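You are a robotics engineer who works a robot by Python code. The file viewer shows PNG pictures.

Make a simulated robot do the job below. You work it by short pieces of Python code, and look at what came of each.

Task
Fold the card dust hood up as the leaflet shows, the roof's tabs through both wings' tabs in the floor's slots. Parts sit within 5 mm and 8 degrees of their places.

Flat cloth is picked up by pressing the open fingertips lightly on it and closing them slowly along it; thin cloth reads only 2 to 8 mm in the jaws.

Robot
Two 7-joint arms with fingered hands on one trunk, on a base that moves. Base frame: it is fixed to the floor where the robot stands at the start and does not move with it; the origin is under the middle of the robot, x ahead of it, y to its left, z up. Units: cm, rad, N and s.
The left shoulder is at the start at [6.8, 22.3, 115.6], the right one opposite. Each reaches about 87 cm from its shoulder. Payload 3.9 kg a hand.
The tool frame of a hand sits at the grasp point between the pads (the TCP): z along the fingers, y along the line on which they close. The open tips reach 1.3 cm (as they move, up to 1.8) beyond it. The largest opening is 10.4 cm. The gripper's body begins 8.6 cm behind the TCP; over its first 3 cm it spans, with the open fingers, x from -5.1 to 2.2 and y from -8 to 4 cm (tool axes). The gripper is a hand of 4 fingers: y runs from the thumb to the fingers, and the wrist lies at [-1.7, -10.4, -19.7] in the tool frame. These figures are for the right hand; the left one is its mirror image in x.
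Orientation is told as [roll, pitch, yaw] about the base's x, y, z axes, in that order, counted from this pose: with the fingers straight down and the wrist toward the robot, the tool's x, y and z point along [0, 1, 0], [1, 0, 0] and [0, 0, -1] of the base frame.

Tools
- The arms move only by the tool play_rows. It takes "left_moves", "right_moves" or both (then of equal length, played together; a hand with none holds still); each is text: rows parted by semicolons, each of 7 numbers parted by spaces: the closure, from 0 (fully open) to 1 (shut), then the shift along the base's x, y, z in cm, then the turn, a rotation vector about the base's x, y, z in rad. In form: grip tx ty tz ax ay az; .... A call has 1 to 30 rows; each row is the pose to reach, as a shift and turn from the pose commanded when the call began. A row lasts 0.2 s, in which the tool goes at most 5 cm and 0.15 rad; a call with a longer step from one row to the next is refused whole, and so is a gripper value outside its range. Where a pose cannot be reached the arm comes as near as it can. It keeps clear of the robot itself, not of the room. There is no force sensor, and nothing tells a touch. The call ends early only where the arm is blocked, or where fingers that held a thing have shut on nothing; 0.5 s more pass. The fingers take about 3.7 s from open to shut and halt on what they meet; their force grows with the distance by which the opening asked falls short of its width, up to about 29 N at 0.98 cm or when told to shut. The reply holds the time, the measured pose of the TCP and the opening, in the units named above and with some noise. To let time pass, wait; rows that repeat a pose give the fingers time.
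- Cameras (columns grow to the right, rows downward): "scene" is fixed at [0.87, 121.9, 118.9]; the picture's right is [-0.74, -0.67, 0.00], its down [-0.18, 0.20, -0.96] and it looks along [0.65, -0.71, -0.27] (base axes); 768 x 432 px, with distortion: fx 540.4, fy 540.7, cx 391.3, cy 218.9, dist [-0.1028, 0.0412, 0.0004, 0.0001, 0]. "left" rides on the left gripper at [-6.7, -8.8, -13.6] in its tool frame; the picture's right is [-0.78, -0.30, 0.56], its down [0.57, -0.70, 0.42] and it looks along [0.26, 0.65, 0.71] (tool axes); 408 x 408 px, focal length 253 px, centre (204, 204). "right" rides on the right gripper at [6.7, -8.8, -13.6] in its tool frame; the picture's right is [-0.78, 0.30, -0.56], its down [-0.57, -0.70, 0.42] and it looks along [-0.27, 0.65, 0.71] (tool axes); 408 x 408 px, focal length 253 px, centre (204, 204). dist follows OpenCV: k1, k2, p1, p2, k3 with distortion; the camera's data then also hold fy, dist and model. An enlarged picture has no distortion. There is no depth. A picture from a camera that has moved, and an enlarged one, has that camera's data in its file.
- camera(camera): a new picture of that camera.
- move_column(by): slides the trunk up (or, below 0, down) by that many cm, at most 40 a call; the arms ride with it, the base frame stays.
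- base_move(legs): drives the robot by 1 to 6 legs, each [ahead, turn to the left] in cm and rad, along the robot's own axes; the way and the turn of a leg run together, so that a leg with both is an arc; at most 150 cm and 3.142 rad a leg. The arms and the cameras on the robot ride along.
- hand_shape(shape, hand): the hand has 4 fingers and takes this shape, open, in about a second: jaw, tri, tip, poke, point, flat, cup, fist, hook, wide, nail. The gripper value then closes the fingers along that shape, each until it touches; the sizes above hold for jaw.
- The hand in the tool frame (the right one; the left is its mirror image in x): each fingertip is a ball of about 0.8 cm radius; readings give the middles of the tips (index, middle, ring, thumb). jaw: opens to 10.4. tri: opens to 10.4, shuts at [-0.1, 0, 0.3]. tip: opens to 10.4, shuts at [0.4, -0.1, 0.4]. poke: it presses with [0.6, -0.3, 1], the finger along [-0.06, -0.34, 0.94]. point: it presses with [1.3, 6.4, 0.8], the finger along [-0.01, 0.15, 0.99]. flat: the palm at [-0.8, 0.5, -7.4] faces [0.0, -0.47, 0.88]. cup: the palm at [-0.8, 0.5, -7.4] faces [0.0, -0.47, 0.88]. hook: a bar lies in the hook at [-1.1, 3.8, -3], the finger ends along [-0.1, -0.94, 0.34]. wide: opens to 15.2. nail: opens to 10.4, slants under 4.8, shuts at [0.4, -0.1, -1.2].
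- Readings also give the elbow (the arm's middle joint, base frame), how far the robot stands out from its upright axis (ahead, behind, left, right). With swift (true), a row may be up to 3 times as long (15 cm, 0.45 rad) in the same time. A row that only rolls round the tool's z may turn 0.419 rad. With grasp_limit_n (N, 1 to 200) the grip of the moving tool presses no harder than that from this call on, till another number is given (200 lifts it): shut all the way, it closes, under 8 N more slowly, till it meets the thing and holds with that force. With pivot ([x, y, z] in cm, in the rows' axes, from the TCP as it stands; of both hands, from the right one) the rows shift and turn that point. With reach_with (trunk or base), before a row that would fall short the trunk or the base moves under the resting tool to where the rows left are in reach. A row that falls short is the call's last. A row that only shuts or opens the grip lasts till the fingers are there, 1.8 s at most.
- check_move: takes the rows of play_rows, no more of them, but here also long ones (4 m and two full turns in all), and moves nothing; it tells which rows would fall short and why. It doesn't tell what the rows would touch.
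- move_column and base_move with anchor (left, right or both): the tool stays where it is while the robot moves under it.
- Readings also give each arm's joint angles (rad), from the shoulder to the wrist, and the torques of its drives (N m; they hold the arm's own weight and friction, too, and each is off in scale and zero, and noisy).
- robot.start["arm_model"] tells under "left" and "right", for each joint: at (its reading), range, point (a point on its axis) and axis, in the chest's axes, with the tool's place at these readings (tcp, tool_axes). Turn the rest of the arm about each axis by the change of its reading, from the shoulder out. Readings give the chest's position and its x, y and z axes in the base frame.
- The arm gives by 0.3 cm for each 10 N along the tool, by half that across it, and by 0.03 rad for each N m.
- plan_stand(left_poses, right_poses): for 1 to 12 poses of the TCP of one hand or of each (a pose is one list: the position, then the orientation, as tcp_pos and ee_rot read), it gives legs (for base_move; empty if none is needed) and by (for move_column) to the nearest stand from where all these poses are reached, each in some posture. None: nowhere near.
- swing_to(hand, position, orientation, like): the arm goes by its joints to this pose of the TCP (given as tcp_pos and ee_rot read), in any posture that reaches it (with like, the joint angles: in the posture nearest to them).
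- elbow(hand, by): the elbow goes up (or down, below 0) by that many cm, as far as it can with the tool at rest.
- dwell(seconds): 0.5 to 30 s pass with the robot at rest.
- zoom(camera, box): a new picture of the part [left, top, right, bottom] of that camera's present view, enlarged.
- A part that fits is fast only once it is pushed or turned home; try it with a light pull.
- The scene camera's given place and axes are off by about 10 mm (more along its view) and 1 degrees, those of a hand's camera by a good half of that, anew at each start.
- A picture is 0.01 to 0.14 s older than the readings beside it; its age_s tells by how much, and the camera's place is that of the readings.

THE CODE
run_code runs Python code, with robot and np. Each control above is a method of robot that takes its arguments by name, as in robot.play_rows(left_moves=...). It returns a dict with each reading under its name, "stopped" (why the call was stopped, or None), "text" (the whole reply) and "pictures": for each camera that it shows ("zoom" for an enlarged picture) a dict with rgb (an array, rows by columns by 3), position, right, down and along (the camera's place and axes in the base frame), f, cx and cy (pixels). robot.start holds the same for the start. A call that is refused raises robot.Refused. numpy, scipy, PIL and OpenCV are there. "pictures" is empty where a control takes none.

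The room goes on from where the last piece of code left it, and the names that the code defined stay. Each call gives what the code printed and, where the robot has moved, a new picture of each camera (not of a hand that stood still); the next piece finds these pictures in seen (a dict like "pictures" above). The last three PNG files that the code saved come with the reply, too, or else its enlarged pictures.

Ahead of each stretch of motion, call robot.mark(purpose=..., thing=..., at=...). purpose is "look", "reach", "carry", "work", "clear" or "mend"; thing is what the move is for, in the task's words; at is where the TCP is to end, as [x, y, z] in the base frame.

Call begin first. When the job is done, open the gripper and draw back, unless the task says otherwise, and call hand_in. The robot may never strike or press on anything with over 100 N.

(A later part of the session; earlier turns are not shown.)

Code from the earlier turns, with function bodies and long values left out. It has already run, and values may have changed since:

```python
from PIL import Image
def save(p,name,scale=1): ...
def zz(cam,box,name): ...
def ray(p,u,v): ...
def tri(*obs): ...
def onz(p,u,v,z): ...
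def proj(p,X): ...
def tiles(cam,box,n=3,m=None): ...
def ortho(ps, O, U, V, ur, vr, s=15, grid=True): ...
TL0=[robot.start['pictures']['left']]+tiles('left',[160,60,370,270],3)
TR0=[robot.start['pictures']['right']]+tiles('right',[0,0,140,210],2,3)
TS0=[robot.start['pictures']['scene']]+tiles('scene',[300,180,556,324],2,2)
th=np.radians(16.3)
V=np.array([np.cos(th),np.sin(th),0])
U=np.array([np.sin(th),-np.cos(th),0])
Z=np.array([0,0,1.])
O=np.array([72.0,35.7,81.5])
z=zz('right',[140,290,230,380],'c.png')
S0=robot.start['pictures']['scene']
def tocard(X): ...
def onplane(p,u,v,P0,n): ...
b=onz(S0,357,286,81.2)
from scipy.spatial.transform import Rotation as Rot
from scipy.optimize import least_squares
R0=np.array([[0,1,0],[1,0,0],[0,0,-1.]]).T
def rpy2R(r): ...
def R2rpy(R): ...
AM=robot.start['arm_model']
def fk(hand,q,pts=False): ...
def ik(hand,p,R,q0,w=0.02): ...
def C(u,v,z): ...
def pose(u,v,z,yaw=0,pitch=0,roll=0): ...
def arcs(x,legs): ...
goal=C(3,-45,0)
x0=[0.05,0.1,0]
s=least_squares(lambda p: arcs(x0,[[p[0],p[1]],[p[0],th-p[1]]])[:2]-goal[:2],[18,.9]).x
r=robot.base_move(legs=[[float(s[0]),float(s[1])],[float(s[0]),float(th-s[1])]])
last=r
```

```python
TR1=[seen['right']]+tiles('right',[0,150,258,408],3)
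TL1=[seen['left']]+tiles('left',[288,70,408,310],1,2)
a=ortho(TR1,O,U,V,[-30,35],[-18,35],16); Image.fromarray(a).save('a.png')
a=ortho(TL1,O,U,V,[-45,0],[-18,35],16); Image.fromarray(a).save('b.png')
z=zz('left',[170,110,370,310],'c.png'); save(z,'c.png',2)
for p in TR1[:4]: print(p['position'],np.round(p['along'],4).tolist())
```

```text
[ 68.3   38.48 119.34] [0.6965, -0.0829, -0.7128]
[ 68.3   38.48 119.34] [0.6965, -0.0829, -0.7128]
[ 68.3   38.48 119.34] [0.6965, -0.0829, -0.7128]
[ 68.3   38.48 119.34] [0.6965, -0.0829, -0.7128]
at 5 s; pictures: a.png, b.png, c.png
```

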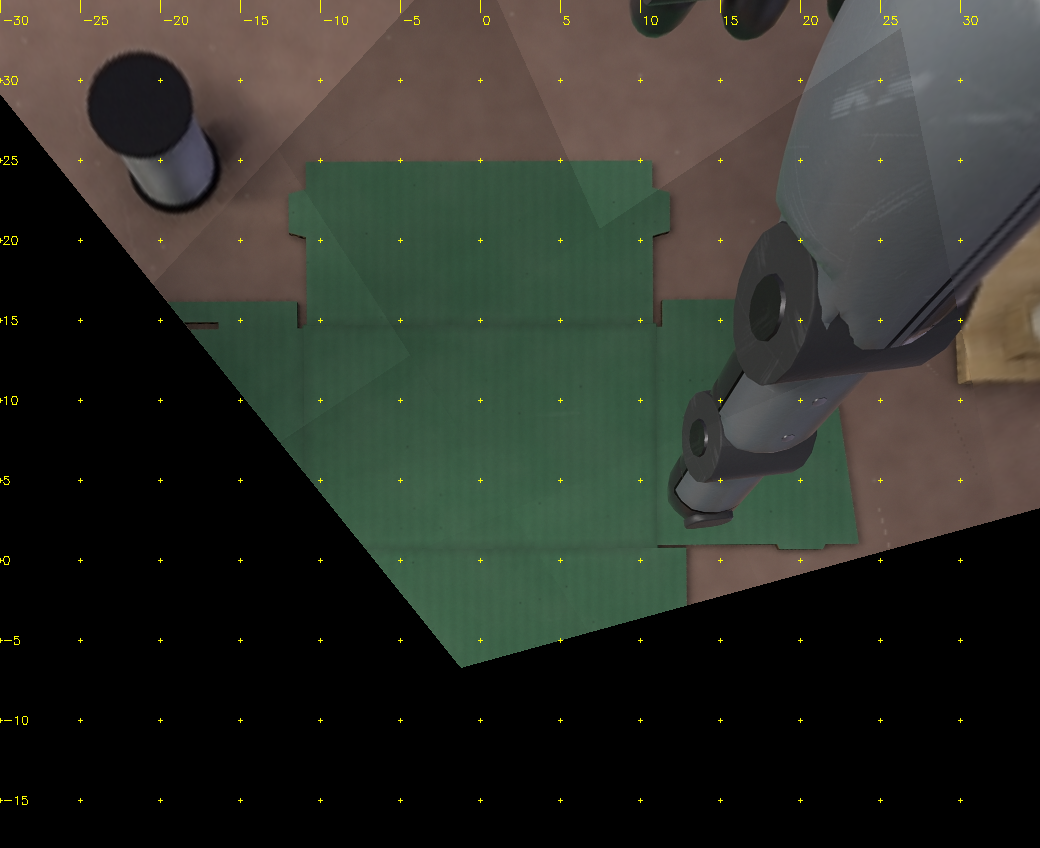

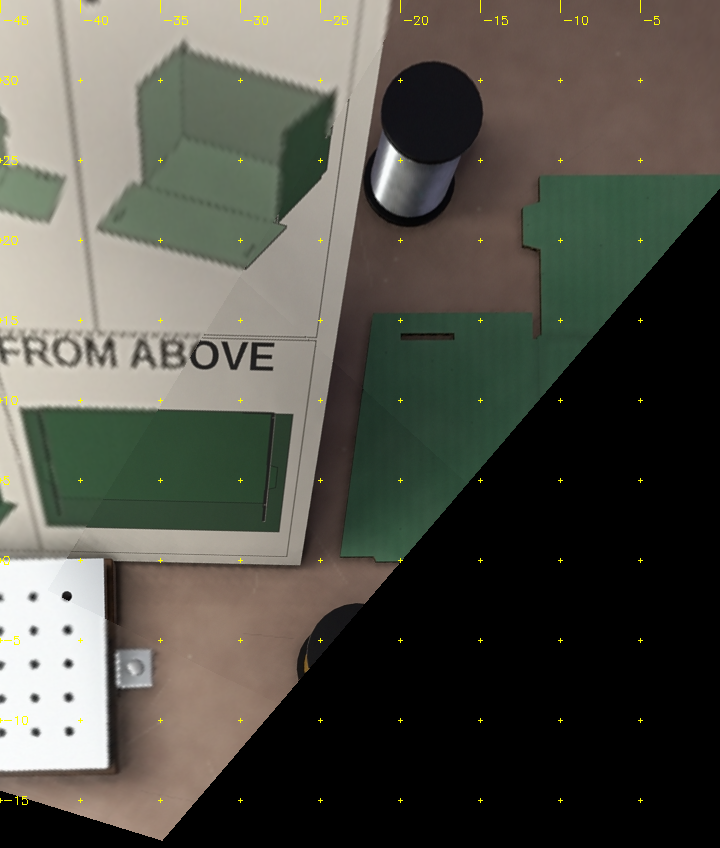

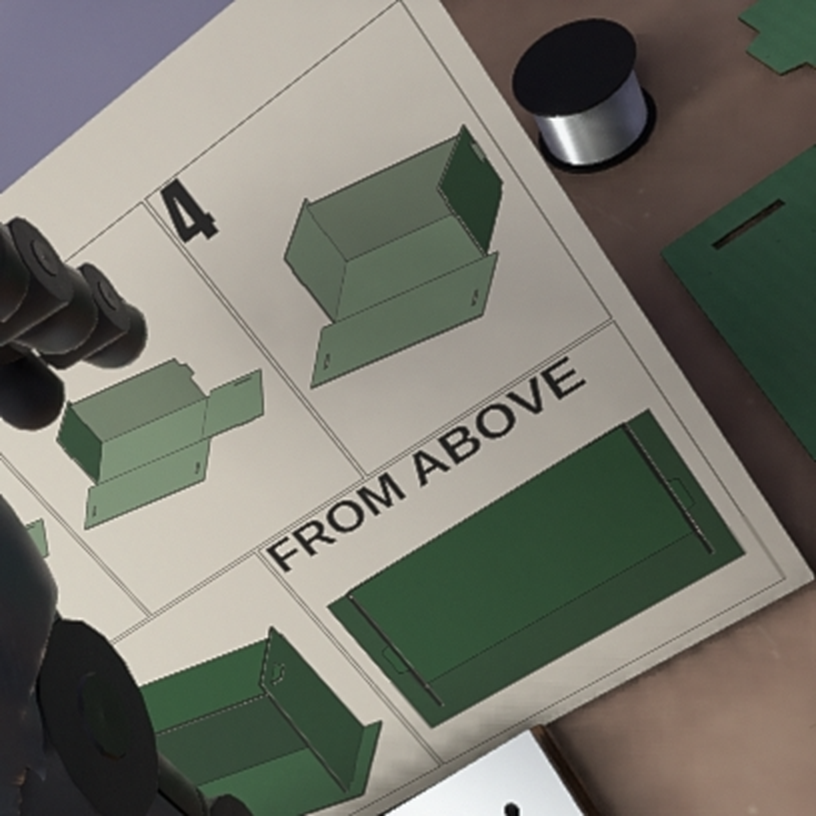

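```python
from scipy.spatial.transform import Slerp
from scipy.interpolate import PchipInterpolator
cmd={h:dict(p=np.array(last[h+'_tcp_pos'],float),R=rpy2R(last[h+'_ee_rot']),g=0.) for h in ('left','right')}
def ori(yaw=0,pitch=0,roll=0):
    # degrees, in the bench frame: roll about ahead, pitch about left (+ = fingers' side down), yaw about up
    return rpy2R([np.radians(roll),np.radians(pitch),th+np.radians(yaw)])
def spline(h,wps,n,ease=True):
    # wps: list of (p,R,g); smooth path from the commanded pose, n samples
    W=[(cmd[h]['p'],cmd[h]['R'],cmd[h]['g'])]+list(wps)
    d=[max(np.linalg.norm(b[0]-a[0]),25*np.linalg.norm(Rot.from_matrix(b[1]@a[1].T).as_rotvec()),1e-3) for a,b in zip(W,W[1:])]
    t=np.r_[0,np.cumsum(d)]; t/=t[-1]
    s=np.arange(1,n+1)/n
    if ease: s=0.5*s+0.5*(3*s**2-2*s**3)
    s=np.clip(s,0,1)
    P=PchipInterpolator(t,np.array([w[0] for w in W]))(s); G=np.interp(s,t,[w[2] for w in W])
    Rs=Slerp(t,Rot.from_matrix([w[1] for w in W]))(s).as_matrix()
    return list(zip(P,Rs,G))
def rows(h,path):
    c=cmd[h]
    return '; '.join('%.3f %.3f %.3f %.3f %.4f %.4f %.4f'%(g,*(p-c['p']),*Rot.from_matrix(R@c['R'].T).as_rotvec()) for p,R,g in path)
def kw_(left,right):
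    k={}
    if left is not None: k['left_moves']=rows('left',left)
    if right is not None: k['right_moves']=rows('right',right)
    return k
def check(left=None,right=None):
    r=robot.check_move(**kw_(left,right)); print(r['text']); return r
def tips(h,r=None):
    r=r or last; return np.array(r[h+'_tcp_pos'])+np.array(r[h+'_fingertips'])@rpy2R(r[h+'_ee_rot']).T
def show(r=None,hs=('left','right')):
    r=r or last
    print('t',r['time_s'],'stopped',r['stopped'],'chest z',r['chest position'][2])
    for h in hs:
        R=rpy2R(r[h+'_ee_rot']); e=np.degrees(r[h+'_ee_rot']); T=tocard(tips(h,r))
        print(h,'tcp',tocard(r[h+'_tcp_pos']),'cmd',tocard(cmd[h]['p']),'ypr',np.array([e[2]-np.degrees(th),e[1],e[0]]),'rot err',np.degrees(Rot.from_matrix(R@cmd[h]['R'].T).as_rotvec()),'w',r[h+'_width'],'g',round(cmd[h]['g'],3))
        print('   tips',r[h+'_fingertips'],'index',T[0],'thumb',T[3])
        print('   q',r[h+'_joint angles'],'tau',r[h+'_joint torques'],'elbow',tocard(r[h+'_elbow']))
LOG=[]
def play(left=None,right=None,quiet=False,**k):
    global last
    r=robot.play_rows(**kw_(left,right),**k); last=r; LOG.append(r)
    for h,pa in (('left',left),('right',right)):
        if pa is not None: cmd[h]=dict(p=np.array(pa[-1][0]),R=np.array(pa[-1][1]),g=float(pa[-1][2]))
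    extra=[l for l in r['text'].split('\n') if l.split(':')[0] not in robot.start]
    if extra: print('NOTE',extra)
    if not quiet or r['stopped']: show(r)
    return r
def chest(r=None):
    r=r or last; return np.array(r['chest position']),np.array(r['chest axes'])
def simq(h,path,q=None,every=5,dz=0):
    c,A=chest(); c=c+[0,0,dz]; q=np.array(last[h+'_joint angles']) if q is None else q
    for i,(p,R,g) in enumerate(path):
        q,e=ik(h,A@(p-c),A@R,q)
        if i%every==every-1 or i==len(path)-1:
            P=fk(h,q,True)[2]@A+c; print(h,i,q,'err %.2f'%e,'elbow',tocard(P[3]),'wrist',tocard(P[5]))
    return q
robot.mark(purpose='reach',thing='roof',at=[float(x) for x in C(4,23,6)])
r=robot.hand_shape(shape='nail',hand='right'); r=robot.hand_shape(shape='nail',hand='left'); last=r; show()
pl=spline('left',[(C(-20,-3,24),ori(-15),.2),(C(-6,6,6),ori(-35),.45)],18)
pr=spline('right',[(C(4,22.5,6),ori(0,5),.62)],18)
check(pl,pr); simq('left',pl); simq('right',pr)
```

```text
t 6.9 stopped None chest z 115.42
left tcp [-38.26  -3.74  31.75] cmd [-38.3   -3.98  31.77] ypr [-0.89  0.    0.  ] rot err [0. 0. 0.] w 9.83 g 0.0
   tips [[-1.25, 5.77, 0.35], [1.07, -0.46, -4.34], [3.02, -0.72, -5.11], [-0.05, -6.04, 0.1]] index [-36.92   2.01  31.4 ] thumb [-38.3   -9.78  31.65]
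   q [-0.077, 1.162, 0.836, 2.332, 1.41, -1.826, 0.436] tau [6.53, 11.71, 5.6, -0.12, -0.93, 0.74, 0.01] elbow [-45.9  -36.43  24.26]
right tcp [ 3.33  5.96 24.25] cmd [ 3.16  5.86 24.26] ypr [-0.77  0.06 -0.06] rot err [0.11 0.03 0.11] w 9.82 g 0.0
   tips [[1.17, 5.83, 0.37], [-1.07, -0.24, -4.61], [-3.0, -0.77, -5.33], [0.0, -6.05, 0.14]] index [ 2.23 11.8  23.87] thumb [ 3.24 -0.09 24.12]
   q [1.508, 0.857, -1.025, 1.881, -2.018, 1.616, -1.864] tau [14.93, 4.48, 8.49, -1.12, 0.07, -0.28, -0.11] elbow [38.34 -9.96 39.9 ]
left hand would fall short: row 6, 7, 8, 9, 10, 11, 12, 13, 14, 18 (row 6: joint 1, 4 at its end (1 is at the shoulder); short by 2.9 cm and 0.035 rad; another posture of the arm reaches the last pose; with reach_with the robot looks for a place from which the rows are in reach)
left fingertips at the last pose, as now bent (base frame): [[81.3, 40.1, 87.1], [76.2, 44.3, 91.8], [76.5, 46.2, 92.5], [70.6, 45.0, 87.4]]
right fingertips at the last pose, as now bent (base frame): [[100.0, 40.9, 86.6], [95.2, 37.1, 92.0], [95.4, 35.1, 92.8], [89.0, 36.4, 87.8]]
left 4 [-1.12  1.55  1.49  2.48  1.69 -1.18  0.6 ] err 0.83 elbow [-46.47 -44.21  40.65] wrist [-31.44 -13.27  48.53]
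left 9 [-1.12  1.93  1.26  2.48  1.48 -0.92  0.79] err 2.12 elbow [-45.38 -34.12  44.67] wrist [-21.83  -8.03  41.53]
left 14 [-1.12  2.38  0.87  2.34  0.85 -0.52  1.25] err 0.00 elbow [-39.72 -23.5   47.17] wrist [-15.09  -4.83  30.42]
left 17 [-1.12  2.54  0.72  2.19  0.54 -0.3   1.52] err 1.96 elbow [-36.83 -20.4   47.51] wrist [-15.03  -2.71  26.57]
right 4 [ 1.45  0.82 -1.08  1.76 -2.08  1.52 -1.93] err 0.00 elbow [37.79 -9.66 37.58] wrist [ 4.87 -0.31 39.88]
right 9 [ 1.38  0.73 -1.14  1.54 -2.14  1.36 -2.04] err 0.00 elbow [36.19 -8.92 34.61] wrist [ 5.23  5.87 34.02]
right 14 [ 1.33  0.61 -1.17  1.26 -2.16  1.22 -2.18] err 0.00 elbow [33.41 -8.19 31.88] wrist [ 5.55 11.59 28.6 ]
right 17 [ 1.32  0.55 -1.18  1.13 -2.16  1.16 -2.24] err 0.00 elbow [31.87 -7.95 30.83] wrist [ 5.68 13.81 26.49]
at 7 s; pictures: scene, right, left
```

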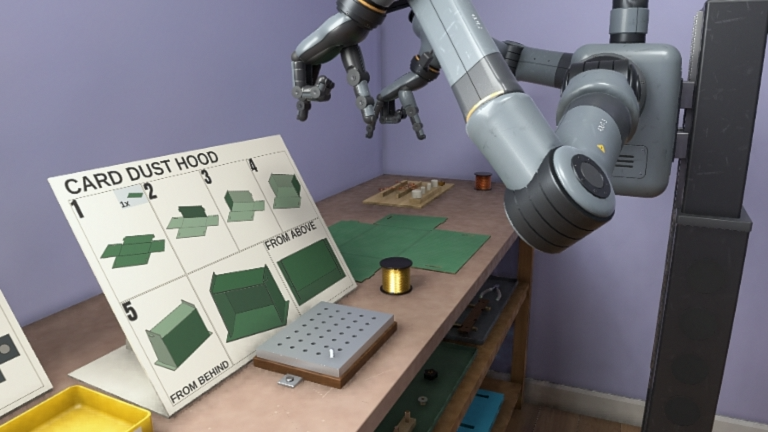

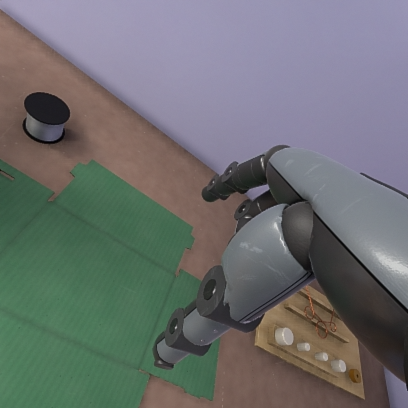

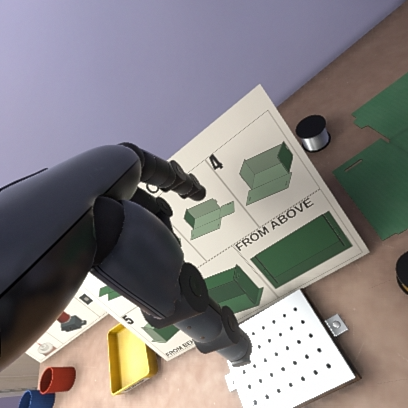

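```python
c,A=chest()
def ikw(h,p,R,q0,w=0.02):
    c,A=chest(); return ik(h,A@(p-c),A@R,np.array(q0,float),w)
def rep(h,q):
    c,A=chest(); t,R,P=fk(h,q,True); P=P@A+c; t=t@A+c; e=np.degrees(R2rpy(A.T@R))
    print(h,q,'tcp',tocard(t),'ypr',np.array([e[2]-np.degrees(th),e[1],e[0]]),'elbow',tocard(P[3]),'wrist',tocard(P[5]))
for q0 in ([0.9,0.6,-0.6,1.9,1.0,-1.0,0.9],[1.2,0.7,-1.0,1.9,1.0,-1.0,0.9],[1.5,0.9,-1.4,1.9,1.0,-1.0,0.9]):
    q=q0
    for p,R in [(C(-12,2,12),ori(-30)),(C(-6,6,1),ori(-30)),(C(0,3,1),ori(-30)),(C(-14,1,1),ori(-60)),(C(-14,1,1),ori(-85)),(C(-5,1,10),ori(-90)),(C(-5,-5,11),ori(-90,0,0)),
                (C(-5,-10,8),Rot.from_rotvec(U*0.6).as_matrix()@ori(-90)),(C(-5,-13,5),Rot.from_rotvec(U*1.2).as_matrix()@ori(-90))]:
        q,e=ikw('left',p,R,q); print('%.2f'%e,end=' '); rep('left',q)
    print()
qa=np.array(last['left_joint angles']); qb,e=ikw('left',C(-12,2,12),ori(-30),[1.2,0.7,-1.0,1.9,1.0,-1.0,0.9])
for s in np.linspace(0,1,9): rep('left',qa+(qb-qa)*s)
```

```text
0.00 left [ 0.21  0.97 -0.33  2.48  0.81 -1.4   0.5 ] tcp [-12.   2.  12.] ypr [-30.   0.  -0.] elbow [-41.63 -29.    17.92] wrist [-18.67  -6.21  31.66]
0.00 left [ 0.28  0.75 -0.67  2.18  0.48 -1.23  0.49] tcp [-6.  6.  1.] ypr [-30.   0.  -0.] elbow [-36.33 -26.88  13.09] wrist [-12.67  -2.21  20.66]
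0.00 left [ 0.31  0.63 -0.81  2.2   0.32 -1.32  0.6 ] tcp [-0.  3.  1.] ypr [-30.   0.  -0.] elbow [-33.13 -25.95  11.17] wrist [-6.67 -5.21 20.66]
0.00 left [ 0.03  0.89 -0.29  2.26  1.08 -1.21 -0.32] tcp [-14.   1.   1.] ypr [-60.   0.   0.] elbow [-40.5  -33.33  15.07] wrist [-23.89  -2.78  20.66]
0.00 left [ 0.19  0.94 -0.33  2.12  1.43 -1.32 -0.77] tcp [-14.   1.   1.] ypr [-85.   0.  -0.] elbow [-41.12 -29.2   17.11] wrist [-24.56   1.76  20.66]
0.00 left [ 0.48  0.84 -0.43  2.2   1.45 -1.46 -0.51] tcp [-5.  1. 10.] ypr [-90.  -0.   0.] elbow [-37.91 -21.86  17.87] wrist [-15.45   2.68  29.66]
0.00 left [ 0.35  0.9  -0.36  2.42  1.44 -1.46 -0.41] tcp [-5. -5. 11.] ypr [-90.   0.  -0.] elbow [-39.8  -25.26  17.58] wrist [-15.45  -3.33  30.66]
5.82 left [-0.35 -0.37 -0.58  2.48 -0.06 -1.82 -1.53] tcp [-2.93 -6.41  6.19] ypr [-90.81   7.01  26.55] elbow [ -6.62 -43.22   8.14] wrist [-11.17 -13.58  25.66]
0.00 left [-0.9   0.76 -0.65  2.48 -0.89 -0.07 -0.47] tcp [ -5. -13.   5.] ypr [-90.    -0.    68.76] elbow [-34.97 -58.16  20.45] wrist [-15.45 -30.72  13.68]

0.00 left [ 0.21  0.97 -0.33  2.48  0.81 -1.4   0.5 ] tcp [-12.   2.  12.] ypr [-30.   0.  -0.] elbow [-41.63 -29.    17.92] wrist [-18.67  -6.21  31.66]
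0.00 left [ 0.28  0.75 -0.67  2.18  0.48 -1.23  0.49] tcp [-6.  6.  1.] ypr [-30.   0.  -0.] elbow [-36.33 -26.88  13.09] wrist [-12.67  -2.21  20.66]
0.00 left [ 0.31  0.63 -0.81  2.2   0.32 -1.32  0.6 ] tcp [-0.  3.  1.] ypr [-30.   0.  -0.] elbow [-33.13 -25.95  11.17] wrist [-6.67 -5.21 20.66]
0.00 left [ 0.03  0.89 -0.29  2.26  1.08 -1.21 -0.32] tcp [-14.   1.   1.] ypr [-60.   0.   0.] elbow [-40.5  -33.33  15.07] wrist [-23.89  -2.78  20.66]
0.00 left [ 0.19  0.94 -0.33  2.12  1.43 -1.32 -0.77] tcp [-14.   1.   1.] ypr [-85.   0.  -0.] elbow [-41.12 -29.2   17.12] wrist [-24.56   1.76  20.66]
0.00 left [ 0.48  0.84 -0.43  2.2   1.45 -1.46 -0.51] tcp [-5.  1. 10.] ypr [-90.  -0.   0.] elbow [-37.91 -21.86  17.88] wrist [-15.45   2.68  29.66]
0.00 left [ 0.35  0.9  -0.36  2.42  1.44 -1.46 -0.41] tcp [-5. -5. 11.] ypr [-90.   0.  -0.] elbow [-39.8  -25.26  17.58] wrist [-15.45  -3.33  30.66]
5.82 left [-0.35 -0.37 -0.58  2.48 -0.06 -1.82 -1.53] tcp [-2.93 -6.41  6.19] ypr [-90.81   7.01  26.55] elbow [ -6.62 -43.22   8.14] wrist [-11.17 -13.58  25.66]
0.00 left [-0.9   0.76 -0.65  2.48 -0.89 -0.07 -0.47] tcp [ -5. -13.   5.] ypr [-90.    -0.    68.76] elbow [-34.97 -58.16  20.45] wrist [-15.45 -30.72  13.68]

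0.00 left [ 0.21  0.97 -0.33  2.48  0.81 -1.4   0.5 ] tcp [-12.   2.  12.] ypr [-30.   0.  -0.] elbow [-41.64 -28.99  17.92] wrist [-18.67  -6.21  31.66]
0.00 left [ 0.28  0.75 -0.67  2.18  0.48 -1.23  0.49] tcp [-6.  6.  1.] ypr [-30.   0.  -0.] elbow [-36.33 -26.88  13.09] wrist [-12.67  -2.21  20.66]
0.00 left [ 0.31  0.63 -0.81  2.2   0.32 -1.32  0.6 ] tcp [-0.  3.  1.] ypr [-30.   0.  -0.] elbow [-33.13 -25.95  11.18] wrist [-6.67 -5.21 20.66]
0.00 left [ 0.03  0.89 -0.29  2.26  1.08 -1.21 -0.32] tcp [-14.   1.   1.] ypr [-60.   0.   0.] elbow [-40.5  -33.33  15.07] wrist [-23.89  -2.78  20.66]
0.00 left [ 0.19  0.94 -0.33  2.12  1.43 -1.32 -0.77] tcp [-14.   1.   1.] ypr [-85.   0.  -0.] elbow [-41.12 -29.2   17.12] wrist [-24.56   1.76  20.66]
0.00 left [ 0.48  0.84 -0.43  2.2   1.45 -1.46 -0.51] tcp [-5.  1. 10.] ypr [-90.  -0.   0.] elbow [-37.91 -21.86  17.88] wrist [-15.45   2.68  29.66]
0.00 left [ 0.35  0.9  -0.36  2.42  1.44 -1.46 -0.41] tcp [-5. -5. 11.] ypr [-90.   0.  -0.] elbow [-39.8  -25.26  17.58] wrist [-15.45  -3.33  30.66]
5.82 left [-0.35 -0.37 -0.58  2.48 -0.06 -1.82 -1.53] tcp [-2.93 -6.41  6.19] ypr [-90.81   7.01  26.55] elbow [ -6.62 -43.22   8.14] wrist [-11.17 -13.58  25.66]
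0.00 left [-0.9   0.76 -0.65  2.48 -0.89 -0.07 -0.47] tcp [ -5. -13.   5.] ypr [-90.    -0.    68.76] elbow [-34.97 -58.16  20.45] wrist [-15.45 -30.72  13.68]

left [-0.08  1.16  0.84  2.33  1.41 -1.83  0.44] tcp [-38.29  -3.85  31.55] ypr [-0.8   0.07 -0.04] elbow [-46.15 -36.33  24.37] wrist [-40.12 -14.25  51.22]
left [-0.04  1.14  0.69  2.35  1.34 -1.77  0.44] tcp [-36.18  -1.71  28.76] ypr [-2.87  0.86  0.06] elbow [-45.77 -35.39  23.46] wrist [-38.33 -11.77  48.58]
left [-0.01  1.11  0.55  2.37  1.26 -1.72  0.45] tcp [-33.66   0.11  26.  ] ypr [-5.44  1.42  0.22] elbow [-45.33 -34.44  22.56] wrist [-36.19  -9.66  45.92]
left [ 0.03  1.09  0.4   2.39  1.19 -1.67  0.46] tcp [-30.75   1.56  23.3 ] ypr [-8.47  1.76  0.37] elbow [-44.83 -33.5   21.7 ] wrist [-33.73  -7.94  43.29]
left [ 0.06  1.07  0.25  2.41  1.11 -1.61  0.47] tcp [-27.5    2.62  20.71] ypr [-11.97   1.87   0.48] elbow [-44.28 -32.56  20.86] wrist [-31.    -6.66  40.71]
left [ 0.1   1.04  0.11  2.43  1.04 -1.56  0.47] tcp [-23.93   3.23  18.25] ypr [-15.9    1.75   0.52] elbow [-43.68 -31.64  20.06] wrist [-28.07  -5.84  38.24]
left [ 0.13  1.02 -0.04  2.45  0.96 -1.51  0.48] tcp [-20.12   3.35  15.97] ypr [-20.24   1.39   0.46] elbow [-43.03 -30.73  19.3 ] wrist [-24.98  -5.48  35.89]
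left [ 0.17  1.   -0.18  2.46  0.89 -1.45  0.49] tcp [-16.11   2.95  13.88] ypr [-24.95   0.81   0.29] elbow [-42.35 -29.85  18.58] wrist [-21.83  -5.61  33.69]
left [ 0.21  0.97 -0.33  2.48  0.81 -1.4   0.5 ] tcp [-12.   2.  12.] ypr [-30.   0.  -0.] elbow [-41.63 -29.    17.92] wrist [-18.67  -6.21  31.66]
at 7 s; pictures: none, as the robot has not moved
```

```python
import copy
def lin(a,b,n):
    sl=Slerp([0,1],Rot.from_matrix([a[1],b[1]]))
    return [(a[0]+(b[0]-a[0])*s,sl(s).as_matrix(),a[2]+(b[2]-a[2])*s) for s in np.arange(1,n+1)/n]
def cur(h): return (cmd[h]['p'].copy(),cmd[h]['R'].copy(),cmd[h]['g'])
def chain(W,n): return sum([lin(a,b,n) for a,b in zip(W,W[1:])],[])
def RU(a): return Rot.from_rotvec(U*a).as_matrix()
for dz in (15,):
  for anch in (0,1):
    print('dz',dz,'anchor',anch)
    s=cur('left'); W=[(s[0]+[0,0,dz],s[1],0)]+([s] if anch else [])+[(p,R,0) for p,R in [(C(-18,0,26),ori(-15)),(C(-6,6,6),ori(-30)),(C(0,3,1),ori(-30)),(C(-14,1,1),ori(-80)),(C(-5,1,10),ori(-90)),(C(-5,-13,7),RU(.4)@ori(-90))]]
    simq('left',chain(W,8),every=8,dz=dz)
    s=cur('right'); W=[(s[0]+[0,0,dz],s[1],0)]+([s] if anch else [])+[(p,R,0) for p,R in [(C(10,19,0),ori(0,5)),(C(10,10,9),ori(0,0)),(C(27,1,1),ori(80)),(C(17,1,10),ori(90)),(C(17,-13,7),RU(.4)@ori(90))]]
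    simq('right',chain(W,8),every=8,dz=dz)
```

```text
dz 15 anchor 0
left 7 [-1.12  2.02  0.78  2.48  0.81 -0.68  1.22] err 0.51 elbow [-45.12 -32.18  59.17] wrist [-22.45  -9.01  45.6 ]
left 15 [-1.12  2.54  0.46  2.13 -0.33 -0.25  2.34] err 12.97 elbow [-37.4  -20.67  62.05] wrist [-19.51  -7.14  35.71]
left 23 [-1.12  2.54  0.45  2.21 -0.35 -0.29  2.37] err 18.88 elbow [-37.42 -20.68  62.04] wrist [-18.05  -9.98  35.46]
left 31 [-1.12  2.54  0.41  2.03 -1.75 -0.16  2.97] err 14.14 elbow [-37.5  -20.73  61.98] wrist [-25.18 -11.58  31.37]
left 39 [-1.12  2.54  0.65  2.11 -1.74 -0.04  2.97] err 11.79 elbow [-36.99 -20.46  62.37] wrist [-18.44 -10.88  35.23]
left 47 [-1.12  2.54  0.42  2.28 -1.55 -0.22  2.43] err 8.03 elbow [-37.48 -20.72  61.99] wrist [-19.88 -18.32  32.73]
right 7 [ 1.03  0.5  -1.33  0.99 -2.35  0.8  -2.16] err 0.00 elbow [ 32.89 -11.14  37.  ] wrist [11.68 10.31 20.49]
right 15 [ 1.04  0.82 -1.33  1.72 -2.54  1.1  -1.81] err 0.00 elbow [ 41.12 -13.12  41.31] wrist [11.68 -0.45 28.65]
right 23 [ 1.6   0.84 -2.54  1.47 -2.59 -0.53 -2.34] err 0.00 elbow [ 39.1  -10.39  53.23] wrist [37.58  0.84 20.65]
right 31 [ 1.92  0.73 -2.53  1.7  -2.65 -0.49 -2.16] err 0.00 elbow [33.55 -9.9  61.21] wrist [27.45  2.68 29.65]
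right 39 [ 1.16  1.4  -1.91  2.33 -2.83  0.25 -2.92] err 0.00 elbow [ 51.33 -22.62  50.55] wrist [ 27.45 -19.11  25.76]
dz 15 anchor 1
left 7 [-0.37  0.86  0.63  2.46  1.05 -1.54  0.28] err 0.00 elbow [-41.67 -43.91  32.26] wrist [-40.13 -14.4   51.43]
left 15 [-1.12  2.02  0.78  2.48  0.81 -0.68  1.22] err 0.51 elbow [-45.12 -32.18  59.17] wrist [-22.45  -9.01  45.6 ]
left 23 [-1.12  2.54  0.46  2.13 -0.33 -0.25  2.34] err 12.97 elbow [-37.4  -20.67  62.05] wrist [-19.51  -7.14  35.71]
left 31 [-1.12  2.54  0.45  2.21 -0.35 -0.29  2.37] err 18.88 elbow [-37.42 -20.68  62.04] wrist [-18.05  -9.98  35.46]
left 39 [-1.12  2.54  0.41  2.03 -1.75 -0.16  2.97] err 14.14 elbow [-37.5  -20.73  61.98] wrist [-25.18 -11.58  31.37]
left 47 [-1.12  2.54  0.65  2.11 -1.74 -0.04  2.97] err 11.79 elbow [-36.99 -20.46  62.37] wrist [-18.44 -10.88  35.23]
left 55 [-1.12  2.54  0.42  2.28 -1.55 -0.22  2.43] err 8.03 elbow [-37.48 -20.72  61.99] wrist [-19.88 -18.32  32.73]
right 7 [ 1.31  0.79 -1.22  1.92 -2.29  1.45 -1.73] err 0.00 elbow [38.3  -9.95 48.14] wrist [ 4.62 -4.59 43.93]
right 15 [ 1.04  0.5  -1.35  0.99 -2.34  0.79 -2.15] err 0.00 elbow [ 32.83 -10.97  37.29] wrist [11.68 10.31 20.49]
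right 23 [ 1.07  0.83 -1.35  1.71 -2.53  1.09 -1.79] err 0.00 elbow [ 41.01 -12.86  41.8 ] wrist [11.68 -0.45 28.65]
right 31 [ 1.6   0.84 -2.54  1.47 -2.59 -0.53 -2.34] err 0.00 elbow [ 39.1  -10.39  53.23] wrist [37.58  0.84 20.65]
right 39 [ 1.92  0.73 -2.53  1.7  -2.65 -0.49 -2.16] err 0.00 elbow [33.55 -9.9  61.21] wrist [27.45  2.68 29.65]
right 47 [ 1.16  1.4  -1.91  2.33 -2.83  0.25 -2.92] err 0.00 elbow [ 51.33 -22.62  50.55] wrist [ 27.45 -19.11  25.76]
at 7 s; pictures: none, as the robot has not moved
```

```python
_last=last; last=copy.deepcopy({k:v for k,v in _last.items() if k!='pictures'}); last['chest position'][2]+=15
qa=np.array(last['left_joint angles']); qL,e=ikw('left',C(-7,4,12),ori(-30),[0.4,0.85,-0.8,2.1,0.5,-1.1,0.6])
for s in np.linspace(0,1,9): rep('left',qa+(qL-qa)*s)
qa=np.array(last['right_joint angles']); qR,e=ikw('right',C(10,15,14),ori(0,5),[0.9,0.6,-0.8,1.5,0.2,-1.0,1.0])
for s in np.linspace(0,1,9): rep('right',qa+(qR-qa)*s)
W=[(p,R,0) for p,R in [(C(-7,4,12),ori(-30)),(C(-6,6,1),ori(-30)),(C(0,3,1),ori(-30)),(C(-14,1,1),ori(-80)),(C(-5,1,10),ori(-90)),(C(-5,-13,7),RU(.4)@ori(-90))]]
simq('left',chain(W,8),q=qL,every=8)
W=[(p,R,0) for p,R in [(C(10,15,14),ori(0,5)),(C(10,19,0),ori(0,5)),(C(10,10,9),ori(0,0)),(C(27,1,1),ori(80)),(C(17,1,10),ori(90)),(C(17,-13,7),RU(.4)@ori(90))]]
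simq('right',chain(W,8),q=qR,every=8)
last=_last
```

```text
left [-0.08  1.16  0.84  2.33  1.41 -1.83  0.44] tcp [-38.29  -3.85  46.55] ypr [-0.8   0.07 -0.04] elbow [-46.15 -36.33  39.37] wrist [-40.12 -14.25  66.22]
left [-0.03  1.13  0.63  2.31  1.29 -1.73  0.46] tcp [-36.61  -0.12  42.41] ypr [-0.91  0.86 -1.62] elbow [-45.61 -35.14  38.09] wrist [-38.99 -10.24  62.17]
left [ 0.01  1.1   0.42  2.29  1.16 -1.63  0.48] tcp [-34.21   3.06  37.97] ypr [-1.83  1.52 -2.41] elbow [-44.95 -33.96  36.83] wrist [-37.02  -6.78  57.82]
left [ 0.05  1.06  0.22  2.28  1.04 -1.54  0.51] tcp [-31.09   5.58  33.37] ypr [-3.71  1.96 -2.57] elbow [-44.19 -32.81  35.61] wrist [-34.27  -4.01  53.28]
left [ 0.09  1.03  0.01  2.26  0.92 -1.44  0.53] tcp [-27.27   7.3   28.74] ypr [-6.65  2.11 -2.28] elbow [-43.35 -31.71  34.46] wrist [-30.83  -2.07  48.69]
left [ 0.14  1.   -0.2   2.24  0.8  -1.34  0.55] tcp [-22.82   8.13  24.2 ] ypr [-10.72   1.97  -1.71] elbow [-42.43 -30.65  33.37] wrist [-26.85  -1.05  44.14]
left [ 0.18  0.97 -0.4   2.22  0.67 -1.24  0.58] tcp [-17.83   7.93  19.84] ypr [-15.97   1.55  -1.05] elbow [-41.46 -29.65  32.37] wrist [-22.51  -1.05  39.74]
left [ 0.22  0.93 -0.61  2.2   0.55 -1.15  0.6 ] tcp [-12.49   6.59  15.75] ypr [-22.41   0.88  -0.43] elbow [-40.45 -28.72  31.47] wrist [-18.04  -2.1   35.56]
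left [ 0.27  0.9  -0.81  2.18  0.43 -1.05  0.62] tcp [-7.  4. 12.] ypr [-30.   0.  -0.] elbow [-39.44 -27.85  30.67] wrist [-13.67  -4.21  31.66]
right [ 1.51  0.86 -1.02  1.88 -2.02  1.62 -1.86] tcp [ 3.18  5.86 39.03] ypr [-0.76  0.01 -0.03] elbow [ 38.3  -10.12  54.57] wrist [ 4.71 -4.6  58.68]
right [ 1.4   0.82 -1.01  1.86 -1.72  1.24 -1.5 ] tcp [-7.23  0.17 39.12] ypr [-1.21 21.39 33.63] elbow [38.23 -9.82 51.46] wrist [ 4.97 -4.19 57.29]
right [ 1.3   0.78 -1.    1.84 -1.42  0.87 -1.13] tcp [-14.17  -2.69  45.43] ypr [ 9.38 49.77 73.35] elbow [38.16 -9.87 48.29] wrist [ 5.48 -3.17 56.01]
right [ 1.2   0.74 -0.99  1.82 -1.12  0.49 -0.77] tcp [-15.91   0.73  53.25] ypr [ 70.32  64.35 159.47] elbow [ 38.07 -10.28  45.1 ] wrist [ 6.26 -1.55 54.44]
right [ 1.09  0.7  -0.97  1.8  -0.82  0.12 -0.4 ] tcp [-12.71   9.48  56.6 ] ypr [ 108.58   35.97 -135.92] elbow [ 37.95 -11.05  41.95] wrist [ 7.26  0.49 52.25]
right [ 0.99  0.66 -0.96  1.79 -0.52 -0.25 -0.03] tcp [-6.44 19.07 52.15] ypr [ 104.1    -0.59 -103.18] elbow [ 37.79 -12.18  38.87] wrist [ 8.41  2.68 49.19]
right [ 0.88  0.63 -0.95  1.77 -0.22 -0.63  0.33] tcp [ 0.45 24.51 40.81] ypr [ 75.64 -26.45 -64.3 ] elbow [ 37.58 -13.64  35.91] wrist [ 9.63  4.63 45.14]
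right [ 0.78  0.59 -0.93  1.75  0.08 -1.    0.7 ] tcp [ 6.15 23.05 26.58] ypr [ 31.87 -22.54 -19.88] elbow [ 37.3  -15.44  33.12] wrist [10.76  5.95 40.17]
right [ 0.67  0.55 -0.92  1.73  0.38 -1.38  1.06] tcp [10. 15. 14.] ypr [0. 5. 0.] elbow [ 36.95 -17.53  30.52] wrist [11.68  6.31 34.49]
left 7 [ 0.26  0.72 -0.93  1.83  0.29 -0.82  0.59] err 0.00 elbow [-35.53 -27.83  27.03] wrist [-12.67  -2.22  20.66]
left 15 [ 0.23  0.59 -0.99  1.84  0.13 -0.92  0.67] err 0.00 elbow [-32.36 -28.39  24.73] wrist [-6.67 -5.22 20.66]
left 23 [ 0.55  1.15 -1.13  1.87  1.56 -0.63 -0.83] err 0.00 elbow [-42.59 -23.72  38.49] wrist [-24.59   0.83  20.66]
left 31 [ 0.73  1.09 -1.12  2.03  1.51 -0.82 -0.66] err 0.00 elbow [-40.73 -19.73  39.86] wrist [-15.45   2.68  29.66]
left 39 [-0.    1.19 -1.1   2.44  0.23 -0.59 -0.29] err 0.00 elbow [-44.57 -35.54  35.73] wrist [-15.45 -19.11  25.76]
right 7 [ 0.69  0.36 -1.05  1.19  0.3  -0.98  1.07] err 0.00 elbow [ 31.67 -17.15  28.62] wrist [11.68 10.31 20.49]
right 15 [ 0.47  0.57 -0.99  1.83  0.12 -1.29  1.16] err 0.00 elbow [ 38.42 -22.7   27.18] wrist [11.68 -0.45 28.65]
right 23 [ 0.54  1.2  -1.09  1.79  1.76 -0.69 -1.07] err 0.00 elbow [ 50.91 -25.68  39.72] wrist [37.58  0.84 20.65]
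right 31 [ 0.73  1.16 -1.1   2.01  1.65 -0.83 -0.82] err 0.00 elbow [ 49.65 -22.09  41.42] wrist [27.45  2.68 29.65]
right 39 [-0.05  1.34 -1.02  2.45  0.38 -0.45 -0.4 ] err 0.00 elbow [ 53.5  -37.65  39.88] wrist [ 27.45 -19.11  25.76]
at 7 s; pictures: none, as the robot has not moved
```

```python
def fl(x): return [float(v) for v in x]
def resync(h): cmd[h]['p']=np.array(last[h+'_tcp_pos'],float); cmd[h]['R']=rpy2R(last[h+'_ee_rot'])
robot.mark(purpose='reach',thing='roof',at=fl(C(10,14,14)))
last=robot.move_column(by=15); resync('left'); resync('right')
qR,e=ikw('right',C(10,14,14),ori(0,5),[0.7,0.6,-1.0,1.7,0.3,-1.3,1.05]); print(qR)
try:
    last=robot.swing_to(hand='right',position=fl(C(10,14,14)),orientation=fl(R2rpy(ori(0,5))),like=fl(qR)); resync('right'); print(last['text'])
except robot.Refused as e: print('refused',e)
show()
```

```text
[ 0.67  0.58 -0.95  1.77  0.39 -1.38  1.1 ]
time_s: 13.4
left_tcp_pos: [57.62, 71.42, 128.21]
left_ee_rot: [0.0, 0.0, 0.269]
left_width: 9.82
left_shape: nail
left_fingertips: [[-1.25, 5.77, 0.35], [1.05, -0.38, -4.51], [2.99, -0.77, -5.47], [-0.05, -6.04, 0.1]]
left_joint angles: [-0.084, 1.166, 0.838, 2.332, 1.412, -1.819, 0.435]
left_joint torques: [5.78, 11.02, 5.98, 0.23, -0.9, 0.74, 0.01]
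left_elbow: [23.85, 69.91, 121.36]
right_tcp_pos: [88.22, 30.0, 95.5]
right_ee_rot: [0.004, 0.093, 0.284]
right_width: 9.8
right_shape: nail
right_fingertips: [[1.17, 5.83, 0.37], [-1.07, -0.24, -4.61], [-3.0, -0.77, -5.33], [0.0, -6.05, 0.14]]
right_joint angles: [0.674, 0.579, -0.949, 1.77, 0.394, -1.381, 1.101]
right_joint torques: [14.45, 1.68, 7.9, 6.06, -1.04, 0.33, -0.21]
right_elbow: [65.52, -5.35, 112.62]
trunk travel left (down, up): [-75.8, 18.2]
robot x, y, heading: [30.34, 19.52, 0.271]
stands out: [65.3, 23.8, 57.0, 41.1]
chest position: [30.14, 19.8, 130.55]
chest axes: [[0.9639, 0.2664, -0.0002], [-0.2664, 0.9639, -0.0002], [0.0001, 0.0002, 1.0]]
t 13.4 stopped None chest z 130.55
left tcp [-38.32  -3.78  46.71] cmd [-38.28  -3.8   46.64] ypr [-0.89  0.    0.  ] rot err [ 0.03 -0.11 -0.  ] w 9.82 g 0.0
   tips [[-1.25, 5.77, 0.35], [1.05, -0.38, -4.51], [2.99, -0.77, -5.47], [-0.05, -6.04, 0.1]] index [-36.98   1.97  46.36] thumb [-38.36  -9.82  46.61]
   q [-0.084, 1.166, 0.838, 2.332, 1.412, -1.819, 0.435] tau [5.78, 11.02, 5.98, 0.23, -0.9, 0.74, 0.01] elbow [-46.35 -36.61  39.86]
right tcp [10.02 13.97 14.  ] cmd [10.02 13.97 14.  ] ypr [-0.03  5.33  0.23] rot err [0. 0. 0.] w 9.8 g 0.0
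   tips [[1.17, 5.83, 0.37], [-1.07, -0.24, -4.61], [-3.0, -0.77, -5.33], [0.0, -6.05, 0.14]] index [ 8.85 19.74 13.09] thumb [10.02  7.93 14.42]
   q [0.674, 0.579, -0.949, 1.77, 0.394, -1.381, 1.101] tau [14.45, 1.68, 7.9, 6.06, -1.04, 0.33, -0.21] elbow [ 37.58 -17.74  31.12]
at 13 s; pictures: scene, right, left
```

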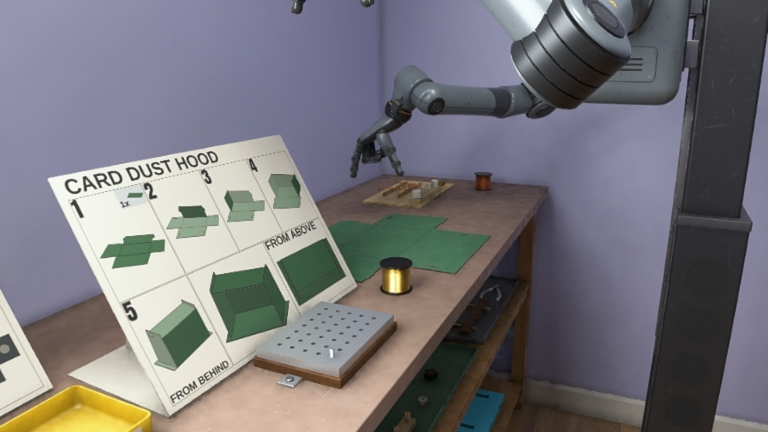

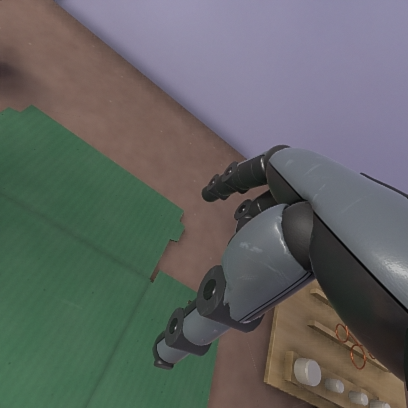

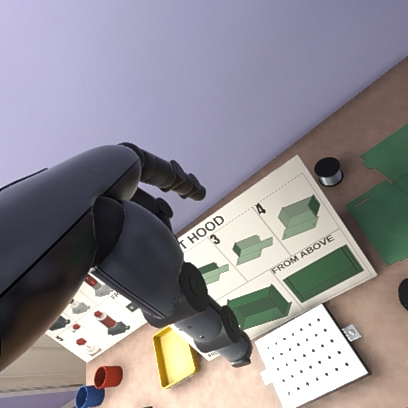

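```python
TR2=[seen['right']]+tiles('right',[0,90,220,408],2,3); rdR2=last
TL2=[seen['left']]+tiles('left',[328,115,408,275],1,2)
zsR2=zz('scene',[320,120,448,192],'a.png')
qa=np.array(last['left_joint angles']); qL,e=ikw('left',C(-8,1,13),ori(-30),[0.3,0.9,-0.8,2.2,0.45,-1.1,0.6])
for s in np.linspace(0,1,7): rep('left',qa+(qL-qa)*s)
robot.mark(purpose='reach',thing='card dust hood',at=fl(C(-8,1,13)))
try:
    last=robot.swing_to(hand='left',position=fl(C(-8,1,13)),orientation=fl(R2rpy(ori(-30))),like=fl(qL)); resync('left')
except robot.Refused as e: print('refused',e)
show()
```

```text
left [-0.08  1.17  0.84  2.33  1.41 -1.82  0.43] tcp [-38.24  -3.89  46.64] ypr [-0.88  0.04  0.02] elbow [-46.14 -36.54  39.6 ] wrist [-40.06 -14.3   66.31]
left [-0.04  1.13  0.57  2.33  1.24 -1.69  0.47] tcp [-35.77   0.56  41.02] ypr [-1.26  1.23 -0.69] elbow [-45.52 -35.26  38.12] wrist [-37.9   -9.43  60.88]
left [ 0.    1.1   0.3   2.32  1.07 -1.57  0.5 ] tcp [-32.16   3.86  35.02] ypr [-3.28  1.98 -0.51] elbow [-44.76 -34.06  36.65] wrist [-34.57  -5.78  55.01]
left [ 0.04  1.06  0.03  2.31  0.91 -1.44  0.54] tcp [-27.41   5.8   28.94] ypr [-7.14  2.22  0.06] elbow [-43.87 -32.96  35.21] wrist [-30.25  -3.6   49.  ]
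left [ 0.09  1.03 -0.24  2.31  0.74 -1.31  0.57] tcp [-21.63   6.13  23.08] ypr [-12.92   1.96   0.59] elbow [-42.89 -31.98  33.84] wrist [-25.24  -3.07  43.1 ]
left [ 0.13  0.99 -0.51  2.3   0.57 -1.19  0.6 ] tcp [-15.03   4.61  17.69] ypr [-20.59   1.23   0.66] elbow [-41.86 -31.13  32.59] wrist [-19.91  -4.27  37.58]
left [ 0.17  0.96 -0.78  2.29  0.4  -1.06  0.64] tcp [-8.    1.01 13.  ] ypr [-30.   0.  -0.] elbow [-40.82 -30.4   31.46] wrist [-14.67  -7.21  32.66]
t 16.3 stopped None chest z 130.53
left tcp [-8.07  1.02 12.94] cmd [-8.07  1.02 12.94] ypr [-29.99  -0.06   0.34] rot err [0. 0. 0.] w 9.82 g 0.0
   tips [[-1.25, 5.77, 0.35], [1.12, -0.45, -4.46], [2.99, -0.77, -5.47], [-0.05, -6.04, 0.1]] index [-4.1   5.39 12.59] thumb [-11.05  -4.24  12.83]
   q [0.169, 0.949, -0.777, 2.293, 0.387, -1.072, 0.634] tau [8.83, 4.74, 6.29, 6.02, -1.14, 0.72, 0.02] elbow [-40.6  -30.36  31.29]
right tcp [10.06 14.03 14.05] cmd [10.02 13.97 14.  ] ypr [0.09 5.21 0.11] rot err [-0.08 -0.14  0.13] w 9.8 g 0.0
   tips [[1.17, 5.83, 0.37], [-1.07, -0.24, -4.61], [-3.0, -0.77, -5.33], [0.0, -6.05, 0.14]] index [ 8.88 19.8  13.15] thumb [10.07  7.99 14.46]
   q [0.675, 0.579, -0.949, 1.768, 0.394, -1.379, 1.098] tau [13.44, 1.67, 7.13, 5.71, -1.21, 0.46, -0.06] elbow [ 37.58 -17.74  31.12]
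at 16 s; pictures: scene, left, a.png
```

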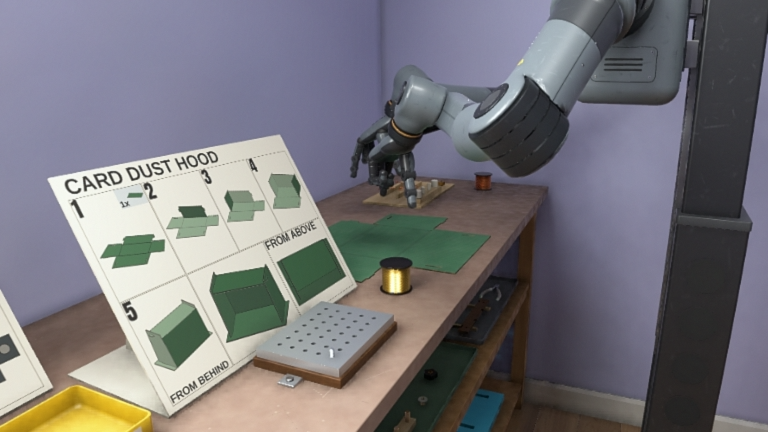

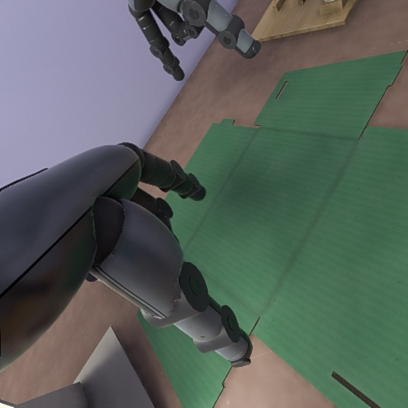

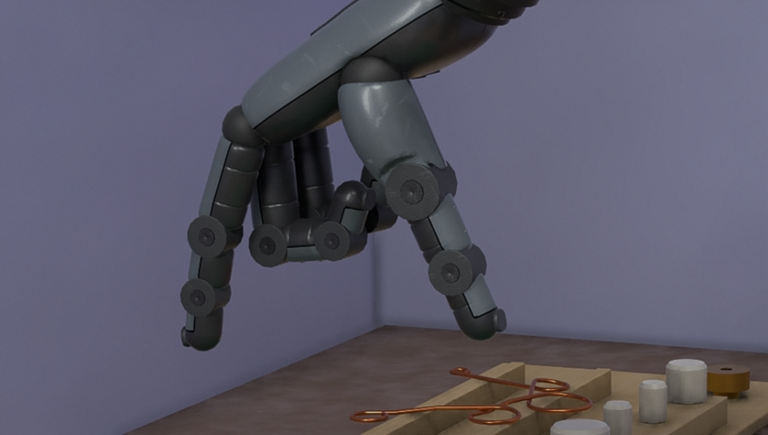

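```python
from scipy.ndimage import map_coordinates, gaussian_filter1d
TL3=[seen['left']]+tiles('left',[138,40,408,400],3,4); rdL3=last
VIEWS=[('left',TL0),('left',TL1),('left',TL2),('left',TL3),('right',TR0),('right',TR1),('right',TR2),('scene',TS0)]
# dims
DN=['fw','fd','rw','rv','wv','w0','w1','wn']; D0=np.array([12.7,13.9,10.7,23.8,15.25,23.35,21.05,0.15])
def edges(D):
    fw,fd,rw,rv,wv,w0,w1,wn=D; E=[((-fw,-fd),(fw,-fd)),((rw,rv),(-rw,rv))]
    half=[((fw,-fd),(fw,0)),((fw+.5,wn),(18,wn)),((w0,wn),(w1,wv)),((w1,wv),(11.5,wv)),((rw,15.6),(rw,19))]
    for a,b in half: E+= [(a,b),((-b[0],b[1]),(-a[0],a[1]))]
    return np.array(E,float)
CAL={k:np.zeros(6) for k in ('left','right','scene')}
def fix(cam,p,c=None):
    c=CAL[cam] if c is None else c
    M=np.array([p['right'],p['down'],p['along']]).T; M2=M@Rot.from_rotvec(c[3:]).as_matrix()
    q=dict(p); q.update(position=p['position']+M@c[:3],right=M2[:,0],down=M2[:,1],along=M2[:,2]); return q
def cardpt(cp,uv):
    a=cp[3]; uv=np.array(uv); u=cp[0]+uv[...,0]*np.cos(a)-uv[...,1]*np.sin(a); v=cp[1]+uv[...,0]*np.sin(a)+uv[...,1]*np.cos(a)
    return O+u[...,None]*U+v[...,None]*V+cp[2]*Z
def green(p):
    f=p['rgb'].astype(float); return f[...,1]-f[...,0]
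def find(cam,T,cp,D,rng):
    obs=[]; E=edges(D)
    for p in T:
        pf=fix(cam,p); g=green(p); h,w=g.shape
        for k,(a,b) in enumerate(E):
            L=np.linalg.norm(b-a); t=(b-a)/L; n=np.array([t[1],-t[0]])
            for s in np.arange(.7,L-.6,.7):
                d=np.arange(-rng,rng,.01); q=proj(pf,cardpt(cp,a+s*t+d[:,None]*n))
                if q.min()<2 or q[:,0].max()>w-2 or q[:,1].max()>h-2: continue
                pr=map_coordinates(g,[q[:,1]-.5,q[:,0]-.5],order=1); pr=gaussian_filter1d(pr,2)
                g0=np.median(pr[:12])
                if g0<15 or np.median(pr[-12:])>-6: continue
                i=np.argmax(pr<g0*.42)
                if i<10: continue
                obs.append((p,k,q[i]))
    return obs
def bundle(VIEWS,cp,D,rng,zprior=None):
    OB=[find(c,T[1:],cp,D,rng) for c,T in VIEWS]; names=list(CAL)
    pre=[]
    for (c,T),ob in zip(VIEWS,OB):
        if not ob: pre.append(None); continue
        pre.append((np.array([[(q[0]-p['cx'])/p['f'],(q[1]-p['cy'])/p['f'],1] for p,k,q in ob]),np.array([k for p,k,q in ob])))
    def f(x,info=False):
        cp=x[:4];D=x[4:12];E=edges(D);res=[]
        for i,((c,T),pr) in enumerate(zip(VIEWS,pre)):
            if pr is None: continue
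            j=names.index(c); pf=fix(c,T[1],x[12+6*j:18+6*j]+x[30+6*i:36+6*i])
            d=pr[0]@np.array([pf['right'],pf['down'],pf['along']]); X=pf['position']+d*((O[2]+cp[2]-pf['position'][2])/d[:,2])[:,None]
            a=cardpt(cp,E[pr[1],0]);b=cardpt(cp,E[pr[1],1]);t=(b-a)/np.linalg.norm(b-a,axis=1)[:,None]
            e=np.cross(t,X-a)[:,2]
            if info: print(c,len(e),'mad %.3f'%np.median(abs(e)))
            e=e/.04; res.append(np.sign(e)*np.sqrt(np.log1p(e*e)))
        sg=np.r_[[.4]*3,[.007]*3,[.4]*3,[.007]*3,[.8,.8,1.5],[.012]*3]
        if zprior is not None: res.append([(cp[2]-zprior[0])/zprior[1]])
        return np.concatenate(res+[x[12:30]/sg,x[30:]/np.tile([.05]*3+[.0015]*3,len(VIEWS))])
    s=least_squares(f,np.r_[cp,D,np.concatenate([CAL[k] for k in names]),np.zeros(6*len(VIEWS))],x_scale='jac',max_nfev=80)
    for j,k in enumerate(names): CAL[k]=s.x[12+6*j:18+6*j]
    f(s.x,True); sd=np.sqrt(np.diag(np.linalg.inv(s.jac.T@s.jac)))
    print('card',s.x[:3],np.degrees(s.x[3]),'sd',sd[:3],'D',s.x[4:12]); print({k:np.r_[v[:3],np.degrees(v[3:])] for k,v in CAL.items()})
    return s.x[:4],s.x[4:12]
cp=np.array([0,.5,0,0.]);D=D0
cp,D=bundle(VIEWS,cp,D,1.8); cp,D=bundle(VIEWS,cp,D,.6); cp,D=bundle(VIEWS,cp,D,.55)
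```

```text
left 121 mad 0.006
left 40 mad 0.005
left 42 mad 0.005
left 65 mad 0.006
right 43 mad 0.004
right 59 mad 0.005
right 30 mad 0.005
scene 72 mad 0.198
card [   0.92 -111.41    0.13] 0.43371642093376117 sd [  1.99 263.59   0.27] D [ 12.81 -97.84  10.81 136.05 127.35  23.62  21.42 112.06]
{'left': array([ 0.11,  0.27, -0.25,  0.57, -0.29, -0.29]), 'right': array([-0.06,  0.1 , -0.24,  0.08,  0.02, -0.19]), 'scene': array([ 1.83,  0.31, -4.65,  0.13, -0.93,  0.03])}
left 115 mad 0.004
left 49 mad 0.003
left 48 mad 0.002
left 68 mad 0.005
right 51 mad 0.004
right 59 mad 0.004
right 40 mad 0.002
scene 36 mad 0.004
card [   1.09 -120.25    0.16] 0.5163694060882615 sd [  0.93 101.24   0.27] D [-1056756.44     -106.69   200653.52      144.94      136.22       23.61       21.42      120.92]
{'left': array([ 0.13,  0.29, -0.28,  0.53, -0.4 , -0.36]), 'right': array([-0.09,  0.03, -0.3 ,  0.14, -0.02, -0.24]), 'scene': array([ 0.07, -0.05, -0.2 , -0.09,  0.3 ,  0.65])}
Traceback (most recent call last):
  File "code18", line 63, in <module>
    cp,D=bundle(VIEWS,cp,D,1.8); cp,D=bundle(VIEWS,cp,D,.6); cp,D=bundle(VIEWS,cp,D,.55)
                                                                  ~~~~~~^^^^^^^^^^^^^^^^
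  File "code18", line 39, in bundle
    OB=[find(c,T[1:],cp,D,rng) for c,T in VIEWS]; names=list(CAL)
        ~~~~^^^^^^^^^^^^^^^^^^
  File "code18", line 29, in find
    d=np.arange(-rng,rng,.01); q=proj(pf,cardpt(cp,a+s*t+d[:,None]*n))
                                 ~~~~^^^^^^^^^^^^^^^^^^^^^^^^^^^^^^^^^
  File "code5", line 24, in proj
    return np.stack([p['cx']+p['f']*x,p['cy']+p.get('fy',p['f'])*y],-1)
           ~~~~~~~~^^^^^^^^^^^^^^^^^^^^^^^^^^^^^^^^^^^^^^^^^^^^^^^^^^^^
<run_path>.BrokenOff: this piece has run for an hour
at 16 s; pictures: 083_zoom.png, 084_zoom.png, 085_zoom.png
```

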